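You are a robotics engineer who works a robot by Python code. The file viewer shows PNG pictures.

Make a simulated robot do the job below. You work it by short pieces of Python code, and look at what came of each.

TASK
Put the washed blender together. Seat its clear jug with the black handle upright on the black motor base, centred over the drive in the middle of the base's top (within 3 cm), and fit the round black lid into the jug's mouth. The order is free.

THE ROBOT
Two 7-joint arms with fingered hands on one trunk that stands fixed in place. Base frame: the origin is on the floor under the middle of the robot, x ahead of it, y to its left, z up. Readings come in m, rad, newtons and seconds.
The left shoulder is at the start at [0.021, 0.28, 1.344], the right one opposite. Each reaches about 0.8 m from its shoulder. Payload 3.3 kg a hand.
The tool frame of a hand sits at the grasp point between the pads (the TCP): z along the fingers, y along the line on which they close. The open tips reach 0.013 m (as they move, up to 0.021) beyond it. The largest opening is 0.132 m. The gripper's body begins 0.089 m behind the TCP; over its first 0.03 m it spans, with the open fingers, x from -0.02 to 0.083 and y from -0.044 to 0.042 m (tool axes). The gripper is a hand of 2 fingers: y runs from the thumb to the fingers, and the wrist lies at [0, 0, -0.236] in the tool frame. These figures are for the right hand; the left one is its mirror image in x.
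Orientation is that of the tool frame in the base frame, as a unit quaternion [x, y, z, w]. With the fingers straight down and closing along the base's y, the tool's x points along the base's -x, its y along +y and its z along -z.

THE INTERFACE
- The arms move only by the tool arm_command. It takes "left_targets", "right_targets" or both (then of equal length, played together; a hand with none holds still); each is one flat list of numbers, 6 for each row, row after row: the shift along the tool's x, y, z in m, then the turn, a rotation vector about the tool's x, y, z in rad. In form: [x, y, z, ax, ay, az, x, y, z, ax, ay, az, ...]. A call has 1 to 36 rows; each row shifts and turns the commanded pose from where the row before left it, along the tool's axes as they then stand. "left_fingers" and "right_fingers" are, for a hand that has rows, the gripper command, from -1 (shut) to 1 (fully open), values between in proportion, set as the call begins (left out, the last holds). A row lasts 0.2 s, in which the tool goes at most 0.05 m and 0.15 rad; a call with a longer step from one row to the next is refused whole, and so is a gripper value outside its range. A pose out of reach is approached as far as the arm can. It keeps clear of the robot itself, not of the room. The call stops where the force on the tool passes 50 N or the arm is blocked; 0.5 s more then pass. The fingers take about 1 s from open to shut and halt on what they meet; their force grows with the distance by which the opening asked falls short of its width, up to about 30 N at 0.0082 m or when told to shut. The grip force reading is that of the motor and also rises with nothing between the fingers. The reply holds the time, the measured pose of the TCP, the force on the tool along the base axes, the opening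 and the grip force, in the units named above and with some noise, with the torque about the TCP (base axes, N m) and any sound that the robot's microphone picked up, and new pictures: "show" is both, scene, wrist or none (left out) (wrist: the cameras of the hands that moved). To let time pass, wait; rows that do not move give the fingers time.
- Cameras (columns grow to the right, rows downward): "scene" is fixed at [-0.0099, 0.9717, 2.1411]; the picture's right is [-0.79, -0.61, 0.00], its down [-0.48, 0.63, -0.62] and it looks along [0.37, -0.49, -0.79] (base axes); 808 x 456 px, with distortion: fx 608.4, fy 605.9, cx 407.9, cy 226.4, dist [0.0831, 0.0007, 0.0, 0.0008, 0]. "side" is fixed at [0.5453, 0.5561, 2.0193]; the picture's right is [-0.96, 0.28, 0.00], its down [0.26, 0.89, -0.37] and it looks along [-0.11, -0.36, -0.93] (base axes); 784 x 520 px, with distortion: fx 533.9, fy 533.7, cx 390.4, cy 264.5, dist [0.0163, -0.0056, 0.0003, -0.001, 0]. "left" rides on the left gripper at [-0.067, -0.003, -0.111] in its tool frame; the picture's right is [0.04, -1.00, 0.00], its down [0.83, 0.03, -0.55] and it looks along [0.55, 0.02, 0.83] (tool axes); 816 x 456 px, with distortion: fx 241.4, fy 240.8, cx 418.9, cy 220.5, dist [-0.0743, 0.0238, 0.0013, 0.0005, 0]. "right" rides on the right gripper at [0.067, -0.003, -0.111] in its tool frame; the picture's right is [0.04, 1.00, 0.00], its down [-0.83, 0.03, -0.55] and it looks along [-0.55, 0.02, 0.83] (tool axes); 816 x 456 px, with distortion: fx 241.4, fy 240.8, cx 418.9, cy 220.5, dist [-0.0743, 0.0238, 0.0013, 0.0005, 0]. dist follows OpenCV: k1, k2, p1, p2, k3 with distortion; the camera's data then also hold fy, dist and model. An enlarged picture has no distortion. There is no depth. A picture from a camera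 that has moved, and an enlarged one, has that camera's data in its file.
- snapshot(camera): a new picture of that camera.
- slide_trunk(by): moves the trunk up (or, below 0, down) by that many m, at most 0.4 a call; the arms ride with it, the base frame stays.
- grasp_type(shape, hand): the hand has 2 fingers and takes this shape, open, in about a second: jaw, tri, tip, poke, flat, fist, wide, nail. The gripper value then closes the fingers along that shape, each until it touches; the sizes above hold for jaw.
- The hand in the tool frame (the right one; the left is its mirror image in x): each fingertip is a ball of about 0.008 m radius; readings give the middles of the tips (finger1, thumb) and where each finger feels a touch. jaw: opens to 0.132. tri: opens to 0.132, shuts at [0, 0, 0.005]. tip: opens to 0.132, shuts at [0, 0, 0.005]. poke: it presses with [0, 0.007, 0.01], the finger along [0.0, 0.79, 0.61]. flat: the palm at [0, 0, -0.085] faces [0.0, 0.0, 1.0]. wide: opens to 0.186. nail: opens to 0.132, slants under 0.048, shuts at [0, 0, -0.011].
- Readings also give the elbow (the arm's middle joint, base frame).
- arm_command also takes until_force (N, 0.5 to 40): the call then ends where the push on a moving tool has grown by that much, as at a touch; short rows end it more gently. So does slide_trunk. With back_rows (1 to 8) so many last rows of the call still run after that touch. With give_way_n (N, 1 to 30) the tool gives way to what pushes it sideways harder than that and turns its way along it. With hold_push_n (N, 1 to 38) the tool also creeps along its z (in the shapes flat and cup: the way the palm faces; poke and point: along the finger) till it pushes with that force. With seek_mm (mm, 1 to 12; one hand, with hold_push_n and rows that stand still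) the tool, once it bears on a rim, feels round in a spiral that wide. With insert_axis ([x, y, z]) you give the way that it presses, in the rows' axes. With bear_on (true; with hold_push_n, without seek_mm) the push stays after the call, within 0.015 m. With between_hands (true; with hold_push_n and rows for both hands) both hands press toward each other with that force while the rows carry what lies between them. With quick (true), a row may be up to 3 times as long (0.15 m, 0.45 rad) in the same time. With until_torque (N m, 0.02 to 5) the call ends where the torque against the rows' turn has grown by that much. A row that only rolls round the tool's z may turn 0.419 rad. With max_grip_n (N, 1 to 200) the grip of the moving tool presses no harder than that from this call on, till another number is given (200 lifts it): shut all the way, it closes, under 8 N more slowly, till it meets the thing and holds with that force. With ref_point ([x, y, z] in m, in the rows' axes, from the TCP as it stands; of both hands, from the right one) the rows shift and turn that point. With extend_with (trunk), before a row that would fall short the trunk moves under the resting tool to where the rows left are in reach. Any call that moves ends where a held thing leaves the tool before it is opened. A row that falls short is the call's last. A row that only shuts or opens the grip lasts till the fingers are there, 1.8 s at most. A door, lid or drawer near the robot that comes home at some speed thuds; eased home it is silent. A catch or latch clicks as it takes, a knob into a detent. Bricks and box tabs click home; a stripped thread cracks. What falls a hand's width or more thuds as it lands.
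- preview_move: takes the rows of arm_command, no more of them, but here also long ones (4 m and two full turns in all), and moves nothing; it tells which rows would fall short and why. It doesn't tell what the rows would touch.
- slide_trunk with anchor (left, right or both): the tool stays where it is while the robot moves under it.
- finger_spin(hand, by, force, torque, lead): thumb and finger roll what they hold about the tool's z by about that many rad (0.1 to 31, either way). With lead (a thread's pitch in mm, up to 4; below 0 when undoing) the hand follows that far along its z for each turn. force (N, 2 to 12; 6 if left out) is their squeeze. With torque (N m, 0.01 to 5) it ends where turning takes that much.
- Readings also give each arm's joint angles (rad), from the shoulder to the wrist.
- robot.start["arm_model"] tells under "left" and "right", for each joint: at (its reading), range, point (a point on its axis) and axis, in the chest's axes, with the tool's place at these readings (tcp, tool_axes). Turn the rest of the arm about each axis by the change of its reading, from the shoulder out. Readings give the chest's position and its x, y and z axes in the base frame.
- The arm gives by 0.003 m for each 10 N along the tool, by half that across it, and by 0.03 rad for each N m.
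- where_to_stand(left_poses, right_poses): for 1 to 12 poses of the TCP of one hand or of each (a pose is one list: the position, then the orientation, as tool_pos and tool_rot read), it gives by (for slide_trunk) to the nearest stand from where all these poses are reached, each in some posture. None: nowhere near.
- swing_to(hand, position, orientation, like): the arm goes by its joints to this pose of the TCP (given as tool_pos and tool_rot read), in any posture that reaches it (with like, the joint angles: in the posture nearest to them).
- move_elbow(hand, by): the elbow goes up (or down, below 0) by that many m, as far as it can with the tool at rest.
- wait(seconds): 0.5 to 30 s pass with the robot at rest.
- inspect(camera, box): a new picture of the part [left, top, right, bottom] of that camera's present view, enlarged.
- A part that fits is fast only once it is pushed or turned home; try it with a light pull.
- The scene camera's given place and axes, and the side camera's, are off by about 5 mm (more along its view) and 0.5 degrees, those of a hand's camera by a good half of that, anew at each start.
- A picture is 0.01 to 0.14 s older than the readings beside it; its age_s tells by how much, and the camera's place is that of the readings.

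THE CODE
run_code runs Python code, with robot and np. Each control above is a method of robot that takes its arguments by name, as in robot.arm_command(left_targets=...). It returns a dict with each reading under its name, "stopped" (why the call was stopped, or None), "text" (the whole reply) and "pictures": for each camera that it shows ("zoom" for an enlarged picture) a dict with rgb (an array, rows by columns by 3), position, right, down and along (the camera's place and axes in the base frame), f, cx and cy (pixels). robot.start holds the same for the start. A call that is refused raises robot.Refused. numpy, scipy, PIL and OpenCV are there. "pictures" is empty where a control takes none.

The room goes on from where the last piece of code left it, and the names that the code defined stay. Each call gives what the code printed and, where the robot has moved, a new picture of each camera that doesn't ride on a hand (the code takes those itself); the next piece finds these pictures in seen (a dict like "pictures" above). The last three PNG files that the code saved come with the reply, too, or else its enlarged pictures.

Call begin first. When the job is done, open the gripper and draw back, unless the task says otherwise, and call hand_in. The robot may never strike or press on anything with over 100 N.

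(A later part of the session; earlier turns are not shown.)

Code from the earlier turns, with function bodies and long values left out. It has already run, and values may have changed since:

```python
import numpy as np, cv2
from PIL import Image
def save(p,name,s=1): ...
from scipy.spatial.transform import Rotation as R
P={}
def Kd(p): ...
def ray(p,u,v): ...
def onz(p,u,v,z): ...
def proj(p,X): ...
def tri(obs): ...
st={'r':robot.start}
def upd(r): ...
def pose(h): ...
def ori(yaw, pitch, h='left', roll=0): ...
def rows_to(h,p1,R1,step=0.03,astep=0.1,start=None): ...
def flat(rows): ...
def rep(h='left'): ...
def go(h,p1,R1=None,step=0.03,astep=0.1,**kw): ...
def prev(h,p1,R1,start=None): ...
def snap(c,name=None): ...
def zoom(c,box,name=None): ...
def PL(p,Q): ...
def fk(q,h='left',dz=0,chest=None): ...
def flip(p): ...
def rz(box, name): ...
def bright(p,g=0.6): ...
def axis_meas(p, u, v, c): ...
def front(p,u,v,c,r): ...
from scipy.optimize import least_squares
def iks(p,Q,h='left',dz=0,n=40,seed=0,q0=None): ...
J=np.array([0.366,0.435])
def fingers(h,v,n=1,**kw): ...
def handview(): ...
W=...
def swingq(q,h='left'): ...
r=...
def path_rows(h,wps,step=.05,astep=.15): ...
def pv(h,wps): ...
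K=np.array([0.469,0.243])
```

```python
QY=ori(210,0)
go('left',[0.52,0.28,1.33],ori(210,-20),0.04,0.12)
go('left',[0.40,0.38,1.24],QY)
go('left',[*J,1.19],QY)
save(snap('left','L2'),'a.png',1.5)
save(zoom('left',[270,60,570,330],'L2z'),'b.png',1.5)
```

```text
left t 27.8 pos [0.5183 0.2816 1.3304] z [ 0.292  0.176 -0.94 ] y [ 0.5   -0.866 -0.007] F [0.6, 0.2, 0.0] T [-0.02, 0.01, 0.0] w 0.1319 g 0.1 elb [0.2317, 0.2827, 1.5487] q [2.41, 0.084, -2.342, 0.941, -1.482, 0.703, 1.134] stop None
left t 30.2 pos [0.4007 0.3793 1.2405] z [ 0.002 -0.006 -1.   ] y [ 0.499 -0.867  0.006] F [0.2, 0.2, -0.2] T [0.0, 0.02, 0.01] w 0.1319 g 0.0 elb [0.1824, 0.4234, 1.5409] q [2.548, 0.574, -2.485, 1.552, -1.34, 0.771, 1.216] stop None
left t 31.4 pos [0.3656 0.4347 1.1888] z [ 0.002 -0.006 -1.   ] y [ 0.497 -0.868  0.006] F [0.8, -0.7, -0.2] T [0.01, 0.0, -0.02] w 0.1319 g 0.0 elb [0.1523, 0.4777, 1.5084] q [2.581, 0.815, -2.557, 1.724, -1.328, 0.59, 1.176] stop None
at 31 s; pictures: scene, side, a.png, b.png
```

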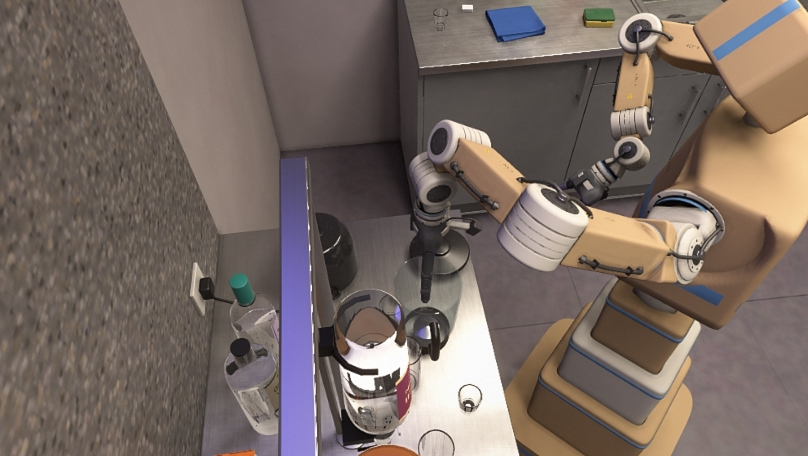

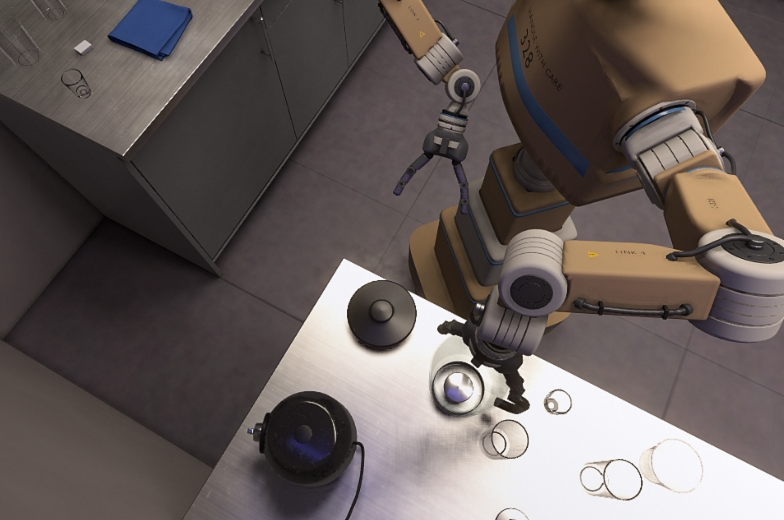

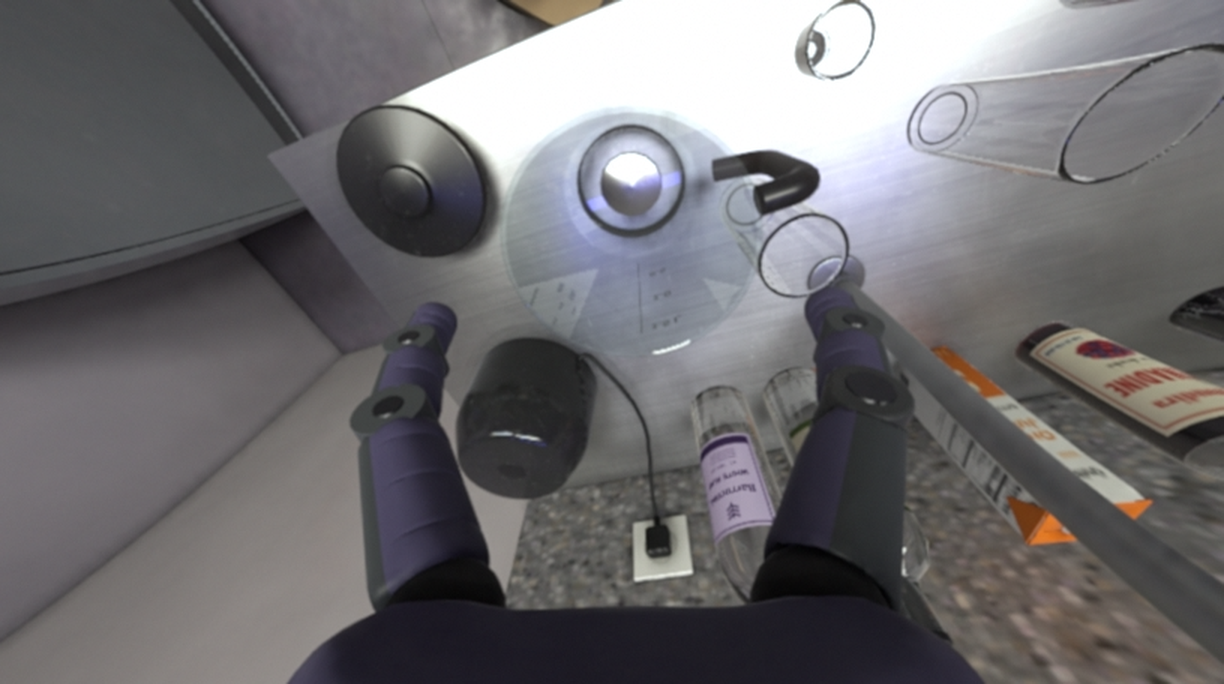

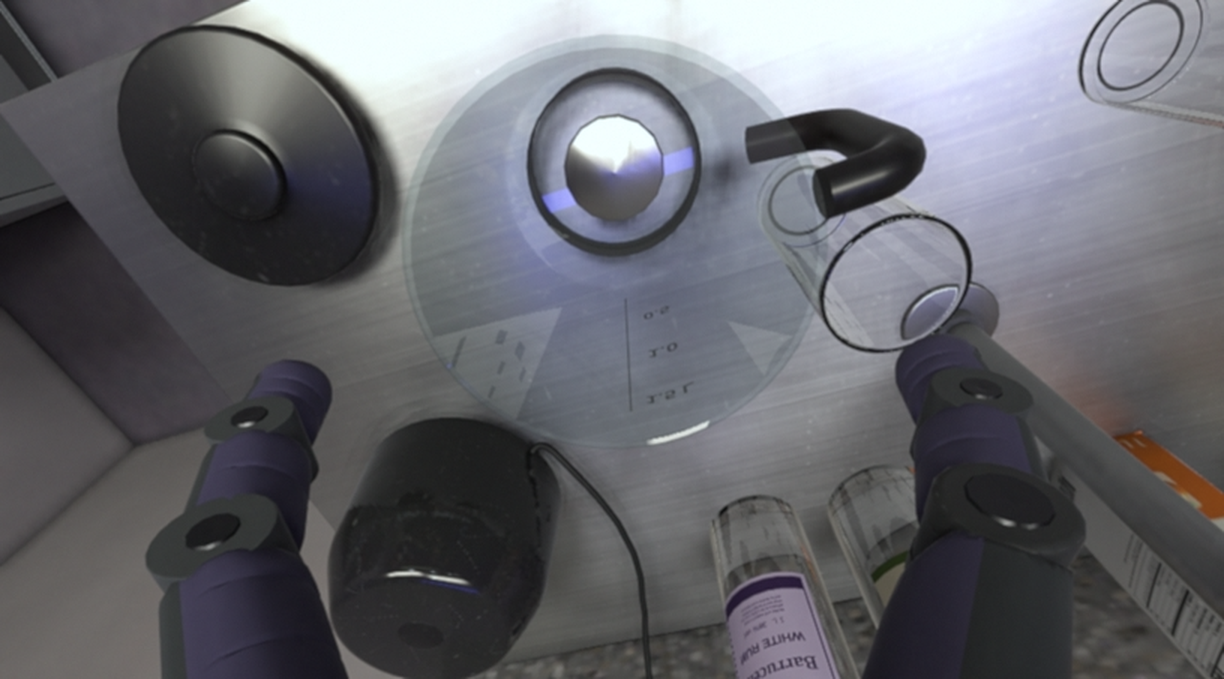

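```python
def rect(p,c,z,half=0.1,res=0.00025,g=1.0):
    n=int(2*half/res);a=(np.arange(n)-n/2)*res
    Xg,Yg=np.meshgrid(c[0]+a,c[1]-a)
    uv=proj(p,np.stack([Xg,Yg,0*Xg+z],-1).reshape(-1,3)).reshape(n,n,2).astype(np.float32)
    return cv2.remap(bright(p,g)['rgb'],uv[...,0],uv[...,1],cv2.INTER_CUBIC)
def circ(im,c0,c,r,half=0.1,res=0.00025,col=(255,0,0)):
    n=im.shape[0]
    for t in np.arange(0,360,6):
        x=c[0]+r*np.cos(np.radians(t));y=c[1]+r*np.sin(np.radians(t))
        cv2.circle(im,(int(round(n/2+(x-c0[0])/res)),int(round(n/2-(y-c0[1])/res))),1,col,-1)
    return im
def fitc(obs,z0,fixz=False):
    def f(x):
        z=z0 if fixz else x[3]
        return [np.linalg.norm(onz(p,u,v,z)[:2]-x[:2])-x[2] for p,u,v in obs]+[1e-6*(x[3]-z0)]
    X=np.array([onz(p,u,v,z0)[:2] for p,u,v in obs]);m=X.mean(0)
    r=least_squares(f,[*m,np.linalg.norm(X-m,axis=1).mean(),z0]);return r.x.round(4),r.fun.round(4)
p=P['L2z']
obs=[(p,u/1.5,v/1.5) for u,v in [(402,240),(610,35),(620,447),(690,436),(466,92),(440,357),(760,92),(800,340)]]
for zz in (1.122,1.127,1.132): print(fitc(obs,zz,True))
for n,(u,v) in dict(L=(183,95),R=(661,118)).items(): print(n,axis_meas(P['R2rim'],u,v,J))
print('front',front(P['R2rim'],420,49,J,0.067))
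x,_=fitc(obs,1.127,True)
im=rect(p,J,1.127);circ(im,J,x[:2],x[2]);Image.fromarray(im).save('a.png')
print(fitc([(p,u/1.5,v/1.5) for u,v in [(527,165),(703,165),(615,67),(615,256)]],0.943,True))
print('drive',tri([(P['L1base'],391,192),(p,420/1.5,636/1.5)]))
print('knob',tri([(P['L1lid'],411,224),(p,236/1.5,177/1.5),(P['R1lid'],410,118)]))
```

```text
(array([0.3686, 0.4385, 0.067 , 1.122 ]), array([ 0.0001,  0.    , -0.0003,  0.0008,  0.0004, -0.0005, -0.0003,
       -0.0003,  0.    ]))
(array([0.3669, 0.4376, 0.0651, 1.127 ]), array([ 0.0001,  0.    , -0.0003,  0.0008,  0.0004, -0.0005, -0.0003,
       -0.0003,  0.    ]))
(array([0.3651, 0.4366, 0.0632, 1.132 ]), array([ 0.0001,  0.    , -0.0003,  0.0008,  0.0004, -0.0005, -0.0002,
       -0.0003,  0.    ]))
L (-0.0656, 1.1156)
R (0.0722, 1.1165)
front [0.3515 0.3696 1.1167]
(array([0.3696, 0.4397, 0.0512, 0.943 ]), array([-0.0002, -0.0002,  0.0002,  0.0002,  0.    ]))
drive (array([0.6593, 0.4485, 1.0691]), [0.001, 0.001])
knob (array([0.4706, 0.2462, 0.9494]), [0.0042, 0.0032, 0.0019])
at 31 s; pictures: a.png
```

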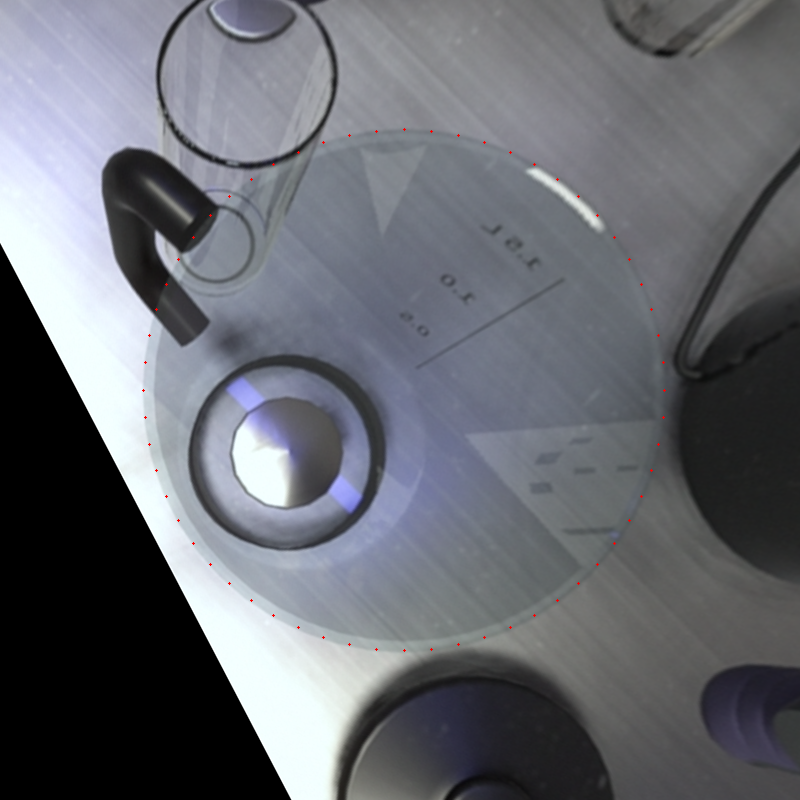

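```python
J=np.array([0.370,0.4395]);K=np.array([0.470,0.245])
go('left',[*K,1.19],QY)
go('left',[*K,1.01],QY,left_fingers=0.1)
print(st['r']['left_fingertips'])
p=zoom('left',[270,60,570,330],'L3z')
im=rect(p,K,0.931,g=0.7);circ(im,K,K,0.072);im2=rect(p,K,0.947,g=0.7);circ(im2,K,K,0.0245)
Image.fromarray(np.hstack([im,im2])).save('a.png')
P['R3']=flip(snap('right'));save(bright(P['R3'],0.8),'b.png',1.5)
```

```text
left t 33.6 pos [0.4722 0.2454 1.1888] z [-0.005  0.011 -1.   ] y [ 0.507 -0.862 -0.012] F [0.3, 0.1, 0.4] T [-0.01, -0.03, 0.0] w 0.1319 g 0.0 elb [0.2624, 0.319, 1.5048] q [2.229, 0.204, -2.334, 1.241, -1.234, 0.787, 1.449] stop None
left t 35.2 pos [0.4687 0.2453 1.0093] z [-0.001 -0.004 -1.   ] y [ 0.499 -0.867  0.003] F [0.1, 0.4, 0.1] T [-0.01, -0.05, 0.0] w 0.0706 g 0.0 elb [0.3013, 0.35, 1.3948] q [1.805, 0.316, -2.204, 1.309, -1.073, 0.351, 1.534] stop None
[[0.0005, 0.0411, 0.0064], [-0.0002, -0.0448, 0.0048]]
at 35 s; pictures: scene, side, a.png, b.png
```

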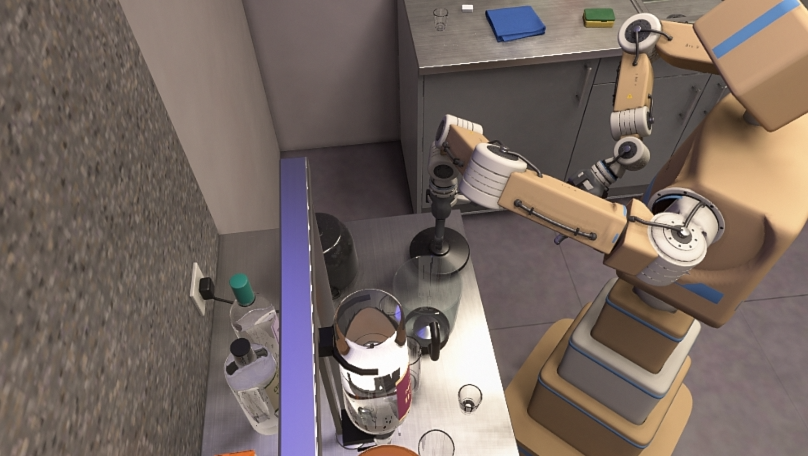

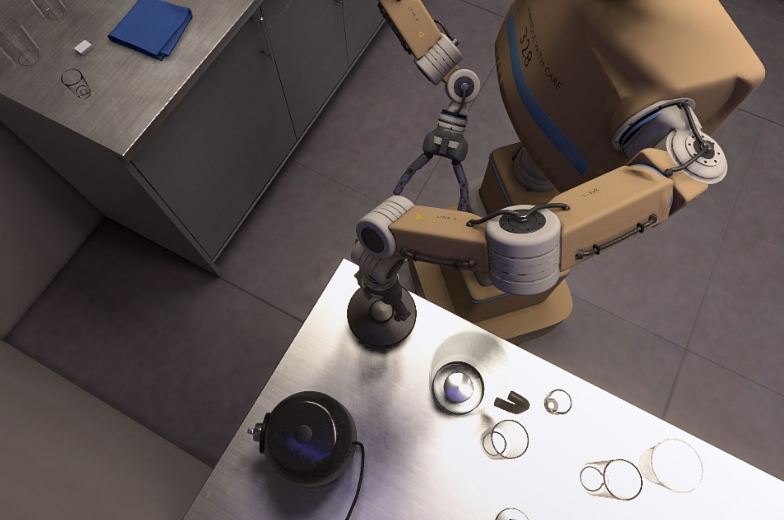

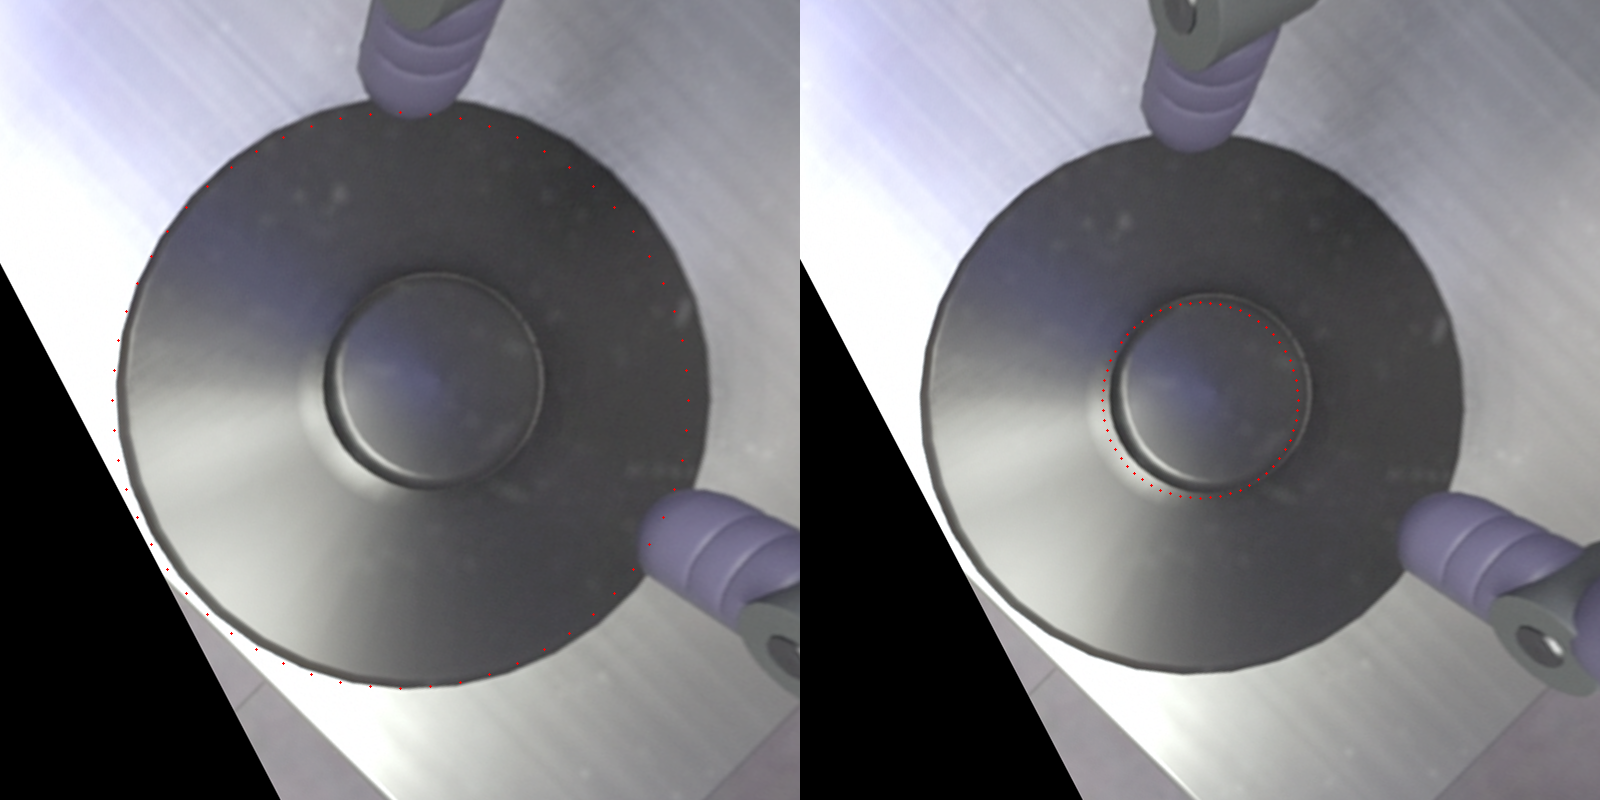

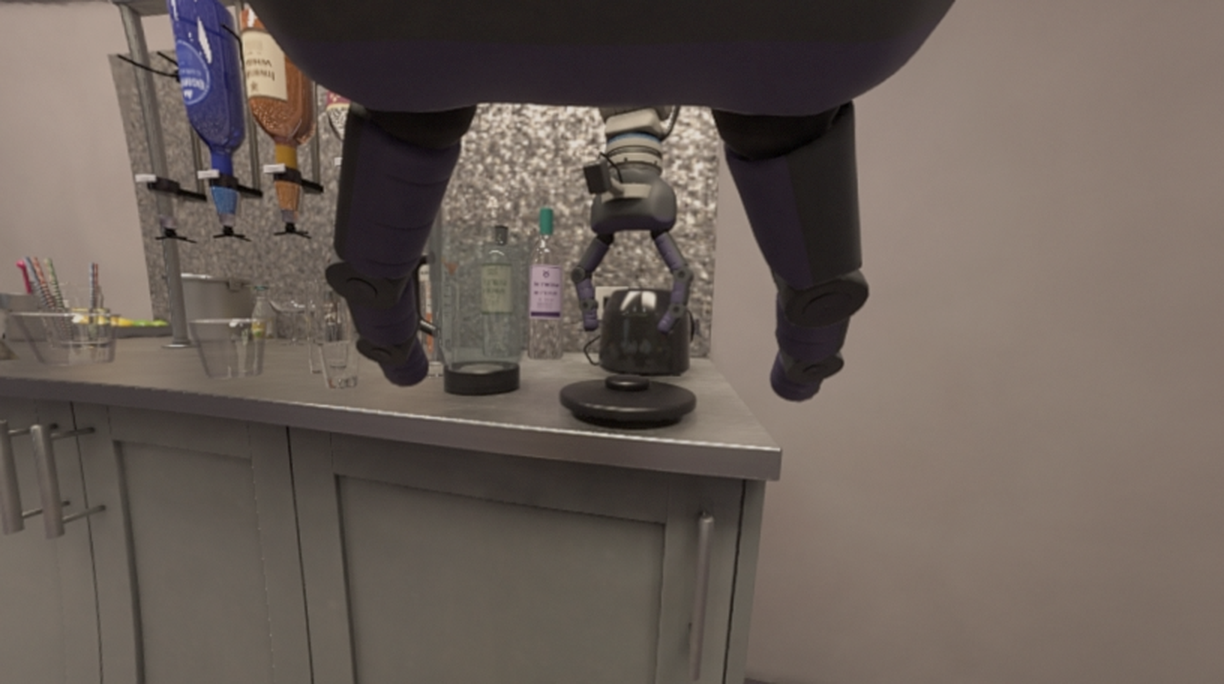

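```python
r=upd(robot.wait(seconds=0.5));print(r['left_fingertips'],r['left_gripper_width'])
p=zoom('left',[340,160,500,260],'L3t');pos,Q=pose('left')
im=bright(p,0.7)['rgb'].copy()
for t in r['left_fingertips']:
    X=pos+Q.apply(t);uv=proj(p,X)[0];d=np.dot(X-p['position'],p['along'])
    cv2.circle(im,(int(uv[0]),int(uv[1])),int(p['f']*0.008/d),(255,0,0),1)
Image.fromarray(im).save('a.png')
print(onz(P['L1lid'],411,224,0.948))
p=rz([365,180,480,290],'R3z');save(bright(p,0.7),'b.png')
print(proj(p,[pos+Q.apply(t) for t in r['left_fingertips']]))
```

```text
[[-0.0004, 0.0448, 0.0069], [-0.0002, -0.0448, 0.0048]] 0.0729
[0.46643643 0.24523725 0.948     ]
[[499.18857206 164.90674325]
 [284.74094399 150.94504013]]
at 36 s; pictures: scene, side, a.png, b.png
```

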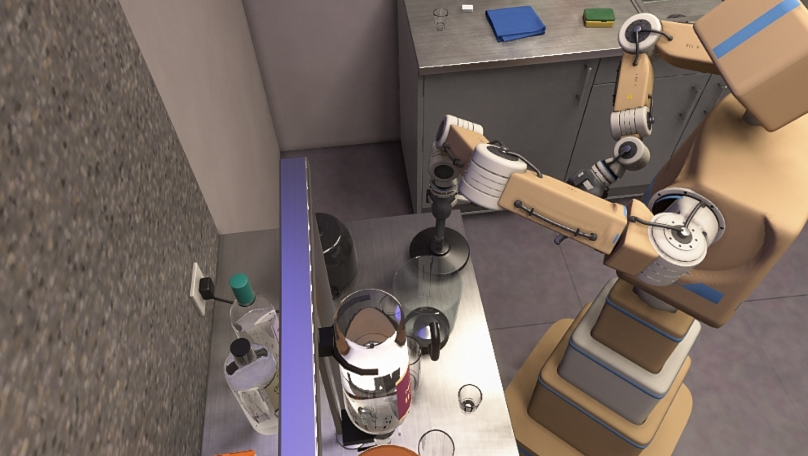

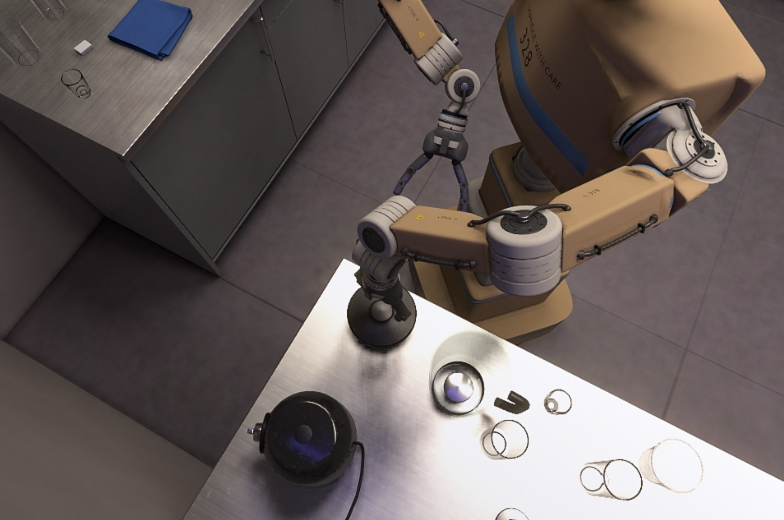

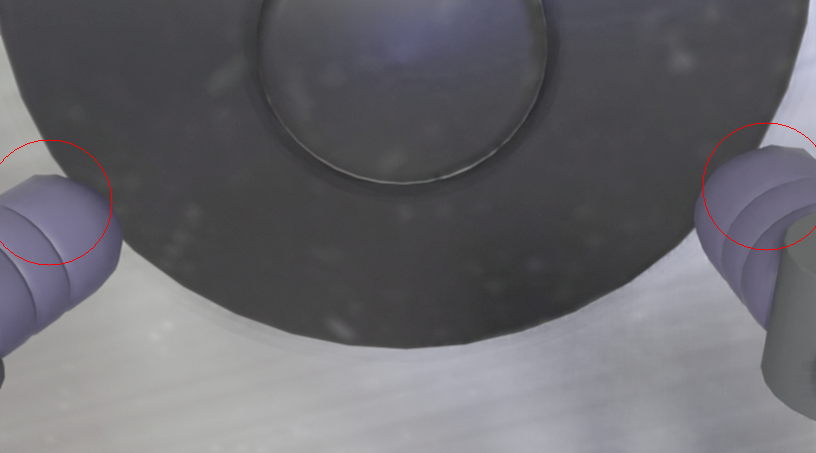

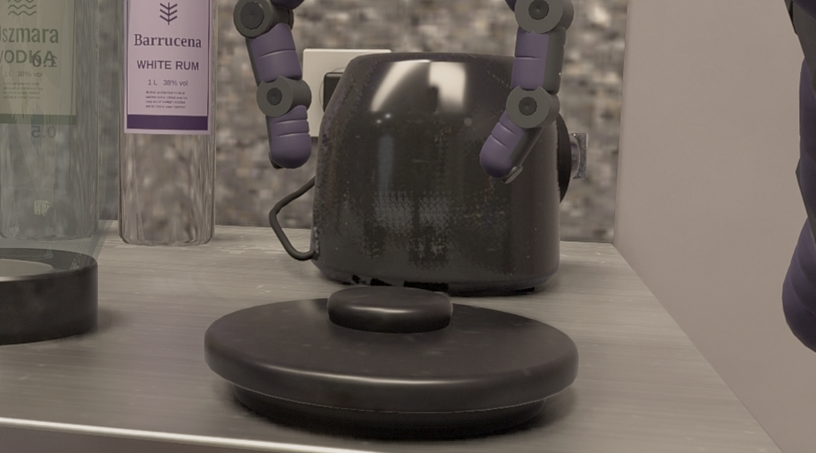

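```python
K=np.array([0.470,0.2455])
go('left',[*K,0.972],QY,left_fingers=-0.08)
r=upd(robot.wait(seconds=0.5));print(r['left_fingertips'],r['left_gripper_width'])
go('left',[*K,0.968],QY)
go('left',[*K,0.944],QY,step=0.002,until_force=2.5)
save(bright(rz([365,205,480,290],'R4z'),0.7),'b.png')
save(bright(zoom('left',[300,130,540,330],'L4t'),0.7),'a.png')
```

```text
left t 36.5 pos [0.4711 0.2454 0.9731] z [ 0.001  0.004 -1.   ] y [ 0.499 -0.867 -0.003] F [0.3, -0.4, 0.1] T [0.0, 0.0, 0.01] w 0.0537 g 0.0 elb [0.3056, 0.3435, 1.3609] q [1.712, 0.3, -2.19, 1.241, -1.056, 0.3, 1.503] stop None
[[0.0004, 0.0384, 0.0055], [-0.0009, -0.0394, 0.0047]] 0.0597
left t 37.6 pos [0.4699 0.2466 0.9666] z [ 0.003  0.003 -1.   ] y [ 0.5   -0.866 -0.001] F [-0.3, 0.2, 1.0] T [-0.03, -0.02, 0.02] w 0.0597 g 0.0 elb [0.3056, 0.3421, 1.3631] q [1.702, 0.3, -2.19, 1.239, -1.049, 0.29, 1.503] stop None
left t 40.5 pos [0.4714 0.2435 0.9505] z [-0.007 -0.006 -1.   ] y [ 0.5   -0.866  0.002] F [0.0, 0.0, -0.8] T [0.02, -0.01, 0.0] w 0.0601 g 0.0 elb [0.3048, 0.3389, 1.3446] q [1.653, 0.281, -2.196, 1.183, -1.026, 0.291, 1.484] stop stopped in row 12 (left hand): the force on the tool changed by as much as was asked; the commanded pose now lies on the row's line, as far along as the tool got
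at 40 s; pictures: scene, side, b.png, a.png
```

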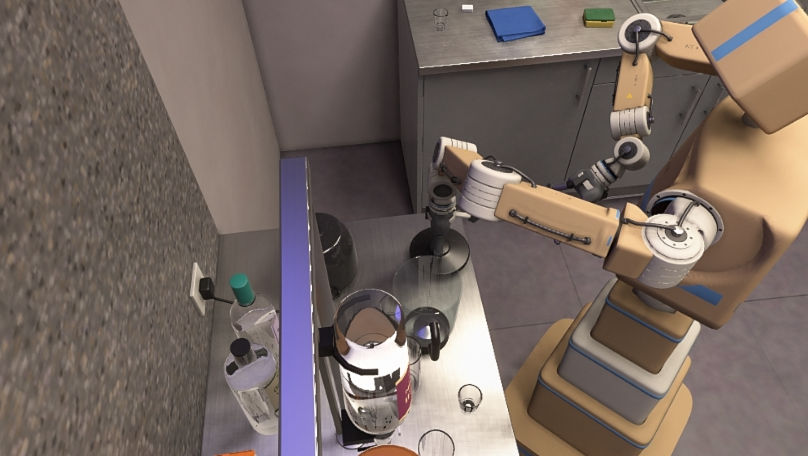

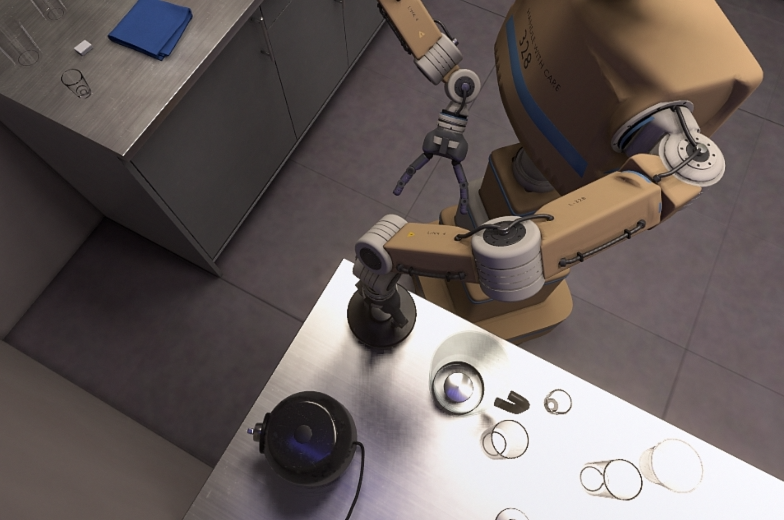

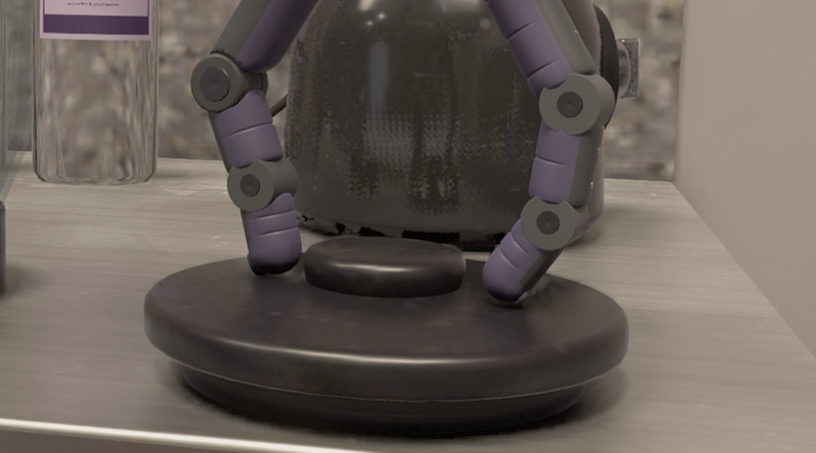

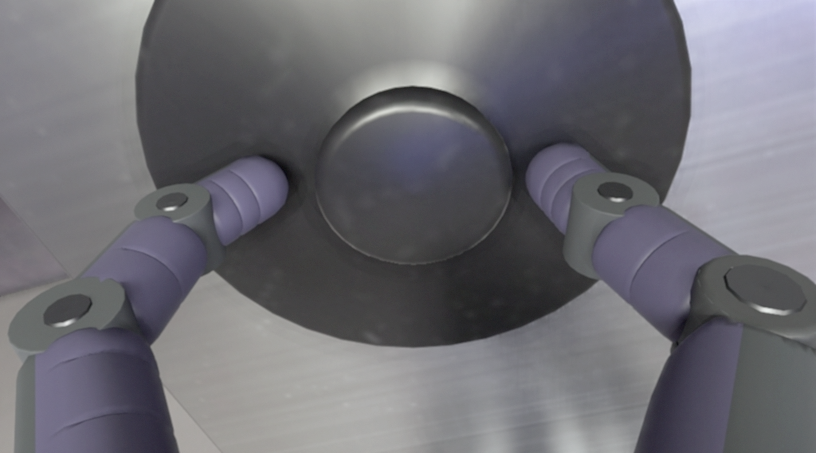

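```python
upd(robot.arm_command(left_targets=[0,-0.0017,-0.0003,0,0,0]));rep()
r=fingers('left',-1,3,max_grip_n=18);rep();print(r['text'])
r=upd(robot.wait(seconds=0.5));rep()
upd(robot.arm_command(left_targets=[0,0,-0.004,0,0,0]*5));rep()
r=upd(robot.wait(seconds=1));rep();print(r['left_fingertips'])
save(bright(rz([365,195,480,285],'R5z'),0.7),'b.png')
save(bright(zoom('left',[270,70,570,330],'L5t'),0.7),'a.png')
```

```text
left t 41.0 pos [0.4707 0.2451 0.9505] z [-0.007 -0.004 -1.   ] y [ 0.5   -0.866 -0.   ] F [-0.1, 0.6, 0.5] T [-0.02, -0.01, 0.0] w 0.0605 g 0.0 elb [0.3082, 0.3401, 1.3454] q [1.656, 0.288, -2.196, 1.192, -1.026, 0.288, 1.482] stop None
left w 0.0456 g 18.0 [[-0.0003, 0.0312, 0.0051], [0.0004, -0.0303, 0.0037]] None
left t 42.3 pos [0.4707 0.245  0.9502] z [-0.007 -0.004 -1.   ] y [ 0.5   -0.866 -0.   ] F [0.3, -0.7, -0.1] T [0.02, -0.01, -0.03] w 0.0456 g 18.0 elb [0.3082, 0.3401, 1.3454] q [1.655, 0.288, -2.196, 1.192, -1.026, 0.288, 1.482] stop None
clock: 42.3
left_tool_pos: [0.4707, 0.245, 0.9502]
left_tool_rot: [0.966, 0.259, -0.004, 0.001]
left_force: [0.3, -0.7, -0.1]
left_mean force: [0.01, -0.37, 0.13]
left_ft_torque: [0.02, -0.01, -0.03]
left_gripper_width: 0.0456
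left_grip_force: 18.0
left_shape: jaw
left_fingertips: [[-0.0003, 0.0312, 0.0051], [0.0004, -0.0303, 0.0037]]
left_touch: [[0.0002, 0.026, 0.005], [-0.0016, -0.0252, 0.0045]]
left_joint angles: [1.655, 0.288, -2.196, 1.192, -1.026, 0.288, 1.482]
left_elbow: [0.3082, 0.3401, 1.3454]
right_tool_pos: [0.3015, 0.052, 0.9985]
right_tool_rot: [-0.418, 0.804, 0.197, 0.374]
right_force: [0.7, 0.1, 0.0]
right_mean force: [0.3, 0.06, -0.17]
right_ft_torque: [0.01, 0.0, 0.04]
right_gripper_width: 0.1317
right_grip_force: 0.1
right_shape: wide
right_fingertips: [[0.0, 0.0744, 0.0053], [0.0002, -0.0746, 0.0049]]
right_joint angles: [1.436, 0.164, -2.208, 2.162, -0.077, -1.018, 0.234]
right_elbow: [0.3063, -0.3026, 1.2842]
left joints allow a turn about the tool's z of: [4.712, -1.745]
trunk travel left (down, up): [-0.622, 0.139]
chest position: [0.0065, 0.0008, 1.3393]
chest axes: [[1.0, 0.0, -0.0075], [0.0, 1.0, -0.0006], [0.0075, 0.0006, 1.0]]
left t 42.8 pos [0.4707 0.2451 0.9503] z [-0.007 -0.004 -1.   ] y [ 0.5   -0.866 -0.   ] F [0.3, -0.5, 0.7] T [-0.01, 0.02, -0.01] w 0.0453 g 17.5 elb [0.3082, 0.3401, 1.3454] q [1.655, 0.288, -2.196, 1.192, -1.026, 0.288, 1.482] stop None
left t 44.1 pos [0.471  0.248  0.9691] z [-0.007 -0.006 -1.   ] y [ 0.5   -0.866  0.002] F [0.3, -0.2, -1.3] T [0.0, 0.03, 0.01] w 0.0453 g 18.1 elb [0.3047, 0.3473, 1.3601] q [1.698, 0.305, -2.176, 1.23, -1.061, 0.298, 1.489] stop None
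left t 45.1 pos [0.4709 0.248  0.9687] z [-0.007 -0.004 -1.   ] y [ 0.5   -0.866 -0.   ] F [-0.2, -0.2, -1.2] T [0.01, -0.01, 0.0] w 0.0453 g 18.0 elb [0.3047, 0.3473, 1.3601] q [1.698, 0.304, -2.178, 1.229, -1.061, 0.298, 1.489] stop None
[[-0.0003, 0.0312, 0.0051], [0.0004, -0.0303, 0.0037]]
at 45 s; pictures: scene, side, b.png, a.png
```

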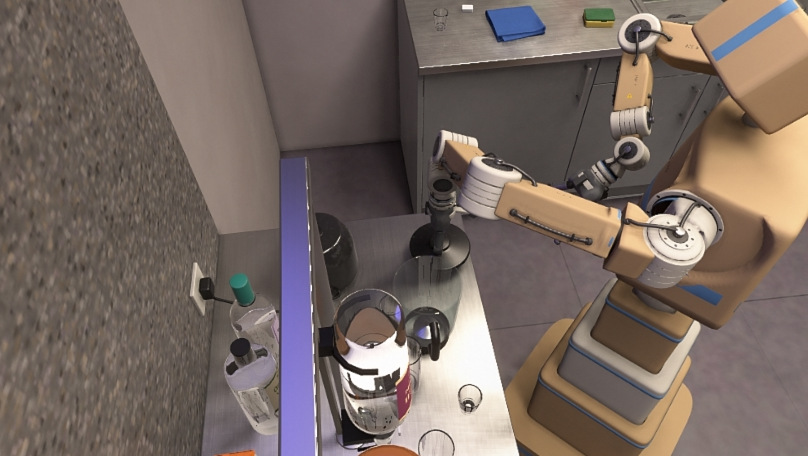

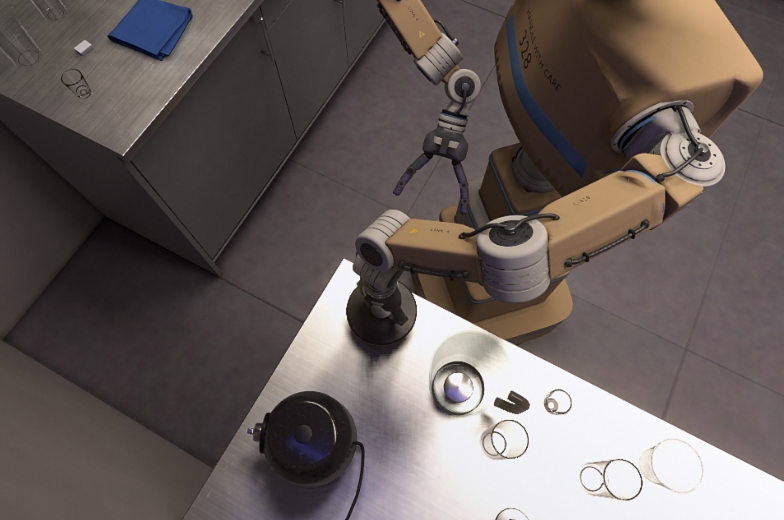

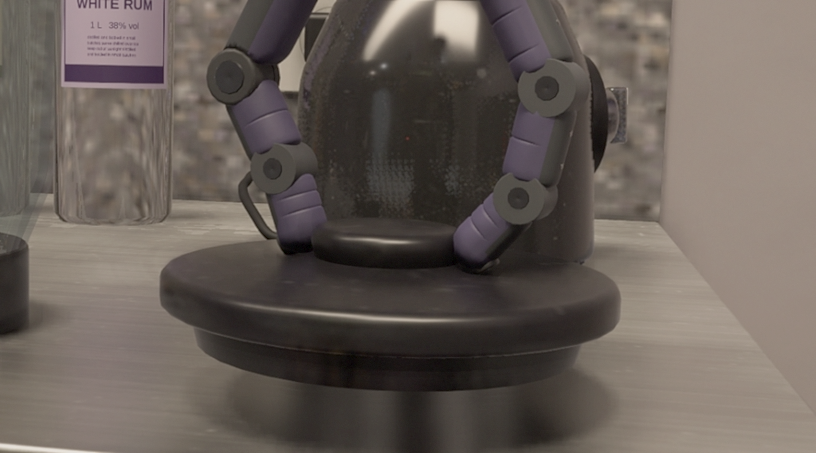

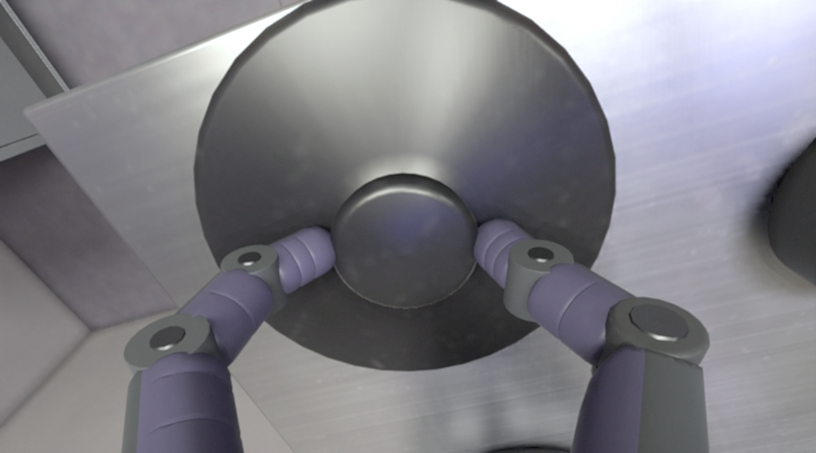

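```python
p=P['L5t'];pos,Q=pose('left')
x,res=fitc([(p,u,v) for u,v in [(194,175),(616,175),(405,370),(250,35),(560,38)]],pos[2]-0.019,True);print(x,res,'offset',x[:2]-pos[:2])
off=x[:2]-pos[:2]
go('left',[*K,1.19],QY,step=0.02)
T=J-off;print('target',T)
go('left',[*T,1.19],QY,step=0.02)
go('left',[*T,1.172],QY,step=0.01)
go('right',[0.32,0.17,1.11],ori(78,57))
save(bright(rz([300,150,520,290],'R6z'),0.7),'b.png')
save(zoom('scene',[380,215,500,375],'sc2'),'c.png')
save(zoom('side',[410,310,560,440],'si2'),'a.png')
```

```text
[0.4741 0.248  0.0753 0.9497] [-0.0007 -0.0005  0.0003  0.0006  0.0003  0.    ] offset [0.0032 0.    ]
left t 48.1 pos [0.4674 0.2427 1.1905] z [ 0.004  0.001 -1.   ] y [ 0.499 -0.867  0.001] F [0.1, -0.5, 0.7] T [0.02, 0.02, -0.01] w 0.0453 g 17.6 elb [0.261, 0.3294, 1.4971] q [2.215, 0.243, -2.232, 1.25, -1.326, 0.73, 1.41] stop None
target [0.3668 0.4395]
left t 51.1 pos [0.3672 0.4398 1.1904] z [ 0.004  0.001 -1.   ] y [ 0.499 -0.867  0.001] F [0.4, -1.0, -1.8] T [-0.02, 0.0, 0.0] w 0.0453 g 17.7 elb [0.1562, 0.4893, 1.494] q [2.527, 0.857, -2.44, 1.684, -1.442, 0.55, 1.124] stop None
left t 51.9 pos [0.3659 0.4403 1.1703] z [ 0.002 -0.001 -1.   ] y [ 0.499 -0.867  0.002] F [-0.1, -0.3, -1.4] T [0.0, 0.02, 0.0] w 0.0453 g 18.1 elb [0.1574, 0.4941, 1.4884] q [2.489, 0.885, -2.433, 1.719, -1.41, 0.506, 1.157] stop None
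right t 53.6 pos [0.32   0.1674 1.1089] z [ 0.173  0.819 -0.548] y [-0.978  0.208  0.002] F [-0.2, -0.2, 0.8] T [0.01, 0.02, -0.01] w 0.1317 g 0.0 elb [0.312, -0.2656, 1.3623] q [1.688, 0.035, -1.976, 1.899, -0.209, -0.405, 0.258] stop None
at 54 s; pictures: scene, side, b.png, c.png, a.png
```

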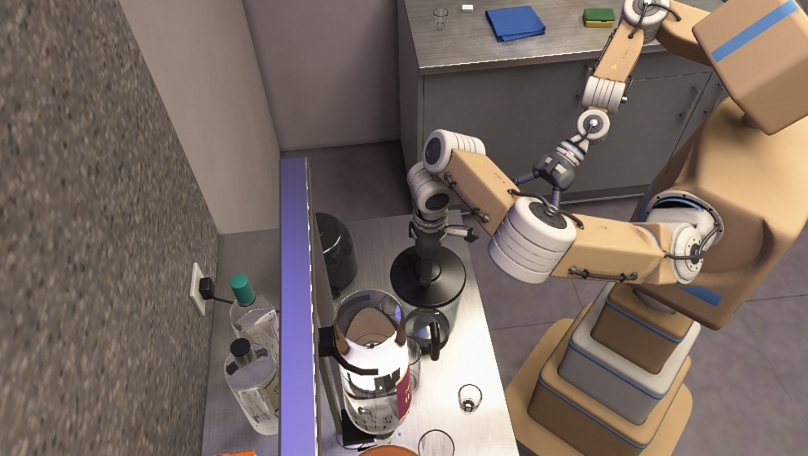

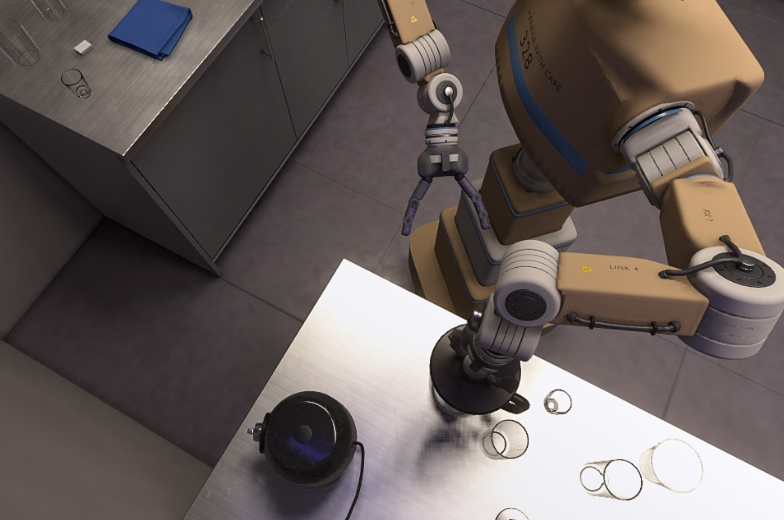

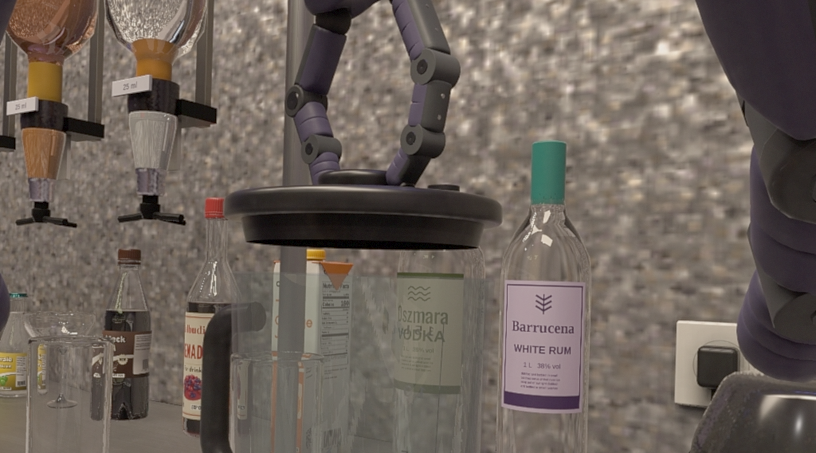

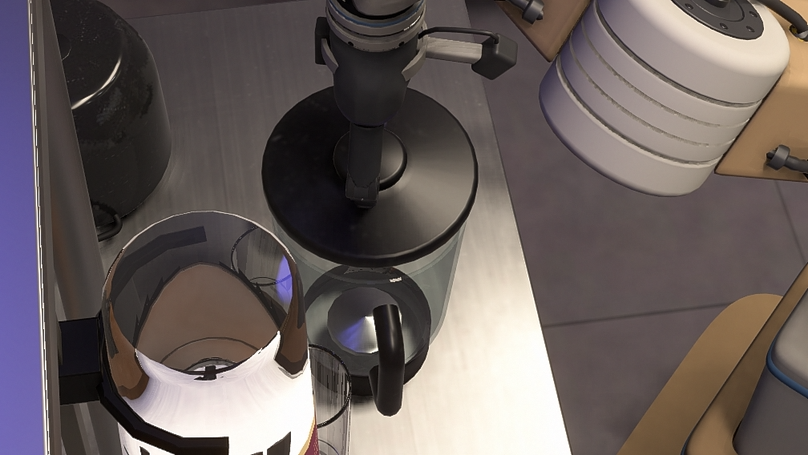

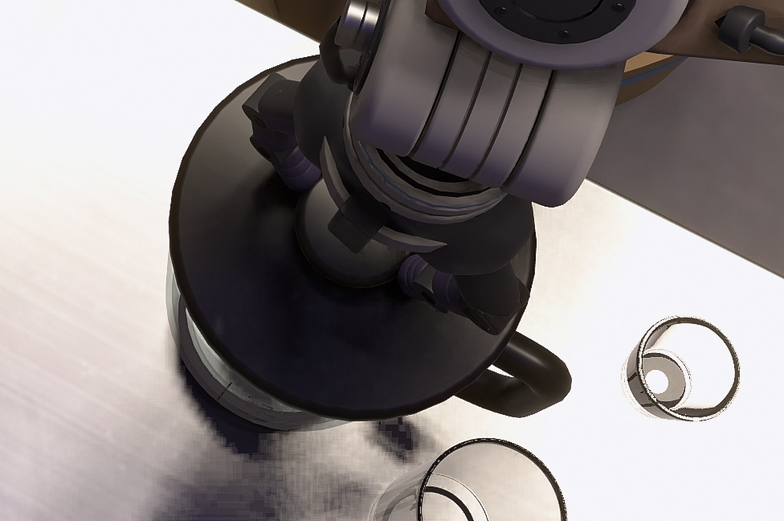

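```python
pos,Q=pose('left');zl=pos[2]-0.021
print('scene rim',fitc([(P['sc_jug'],u,v) for u,v in [(273,198),(469,203),(371,114),(371,285)]],1.117,True))
print('scene lid',fitc([(P['sc2'],u,v) for u,v in [(262,172),(479,178),(371,268),(300,101),(440,102)]],zl,True))
print('side rim',fitc([(P['side_jug'],u,v) for u,v in [(170,215),(497,215),(325,43),(440,340)]],1.117,True))
print('side lid',fitc([(P['si2'],u,v) for u,v in [(169,220),(537,240),(360,421),(280,62)]],zl,True))
p=rz([340,190,465,260],'R6zz');save(bright(p,0.7),'a.png')
for n,(u,v) in dict(pl=(245,240),pr=(479,246),rl=(231,272),rr=(491,280),htop=(250,302)).items(): print(n,axis_meas(P['R6z'],u,v,pos))
```

```text
scene rim (array([0.3558, 0.4278, 0.0694, 1.117 ]), array([-0.001 , -0.001 ,  0.001 ,  0.0011,  0.    ]))
scene lid (array([0.3564, 0.4289, 0.0753, 1.1506]), array([-0.0012, -0.0014,  0.0012,  0.0005,  0.0008,  0.    ]))
side rim (array([0.3673, 0.4297, 0.069 , 1.117 ]), array([-0.0002, -0.0003,  0.0002,  0.0003,  0.    ]))
side lid (array([0.3645, 0.4316, 0.0748, 1.1506]), array([-0.0003, -0.0002,  0.0002,  0.0003,  0.    ]))
pl (-0.06, 1.1334)
pr (0.0633, 1.1343)
rl (-0.0666, 1.1165)
rr (0.07, 1.1168)
htop (-0.0563, 1.1012)
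at 54 s; pictures: a.png
```

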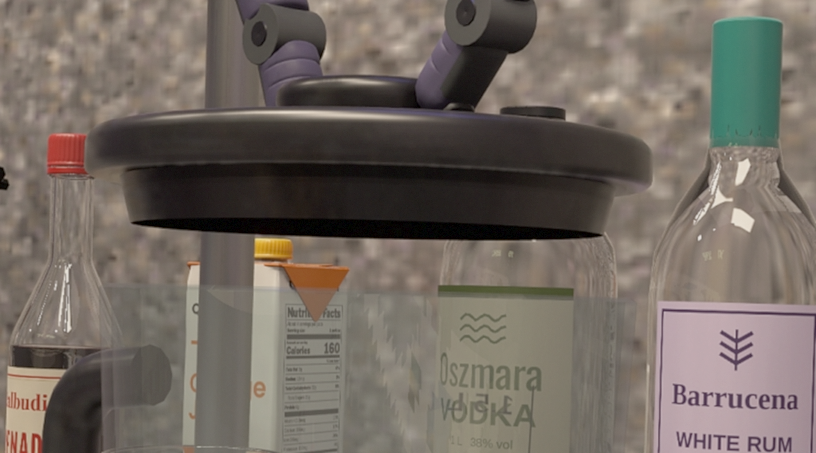

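```python
go('left',[0.3665,0.4388,1.162],QY,step=0.004)
r=go('left',[0.3665,0.4388,1.134],QY,step=0.002,until_force=5)
print(r['text'][:900])
p=rz([340,190,465,260],'R7zz');save(bright(p,0.7),'a.png')
```

```text
left t 55.0 pos [0.3673 0.4396 1.1621] z [ 0.002 -0.001 -1.   ] y [ 0.499 -0.867  0.002] F [-0.2, 0.2, -0.7] T [0.02, -0.01, -0.01] w 0.0453 g 17.6 elb [0.1608, 0.495, 1.4844] q [2.48, 0.883, -2.456, 1.73, -1.372, 0.496, 1.175] stop None
left t 58.2 pos [0.366  0.44   1.1409] z [ 0.001 -0.002 -1.   ] y [ 0.506 -0.863  0.002] F [0.1, 0.5, 0.8] T [-0.03, -0.02, 0.01] w 0.0456 g 18.4 elb [0.1641, 0.4976, 1.4716] q [2.435, 0.911, -2.447, 1.761, -1.342, 0.449, 1.211] stop stopped in row 14 (left hand): the force on the tool changed by as much as was asked; the commanded pose now lies on the row's line, as far along as the tool got
clock: 58.2
left_tool_pos: [0.366, 0.44, 1.1409]
left_tool_rot: [0.965, 0.262, 0.0, 0.001]
left_force: [0.1, 0.5, 0.8]
left_ft_torque: [-0.03, -0.02, 0.01]
left_gripper_width: 0.0456
left_grip_force: 18.4
left_shape: jaw
left_fingertips: [[-0.0003, 0.0312, 0.0051], [0.0004, -0.0303, 0.0037]]
left_touch: [[0.0007, 0.0256, 0.005], [-0.0001, -0.0246, 0.004]]
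left_joint angles: [2.435, 0.911, -2.447, 1.761, -1.342, 0.449, 1.211]
left_elbow: [0.1641, 0.4976, 1.4716]
right_tool_pos: [0.3201, 0.1676, 1.1086]
right_tool_rot: [-0.553, 0.684, 0.3, 0.369]
right_force: [0.7, -0.9, 0.6]
right_ft_torque: [0.01, -0.02, -0.01]
right_gripper_width: 0.1317
right_grip_force: 0.1
right_shape: wide
right_fingertips: [[0.0, 0.0744, 0.0053], [0.0002, -0.0746, 0.0049]]
right_joint angles: [1.686, 0.035, -1.977, 1.899, -0.209, -0.407, 0.257]
right_elbow: [0.3117, -0.2636, 1.3595]
left joints allow a turn about t
at 58 s; pictures: scene, side, a.png
```

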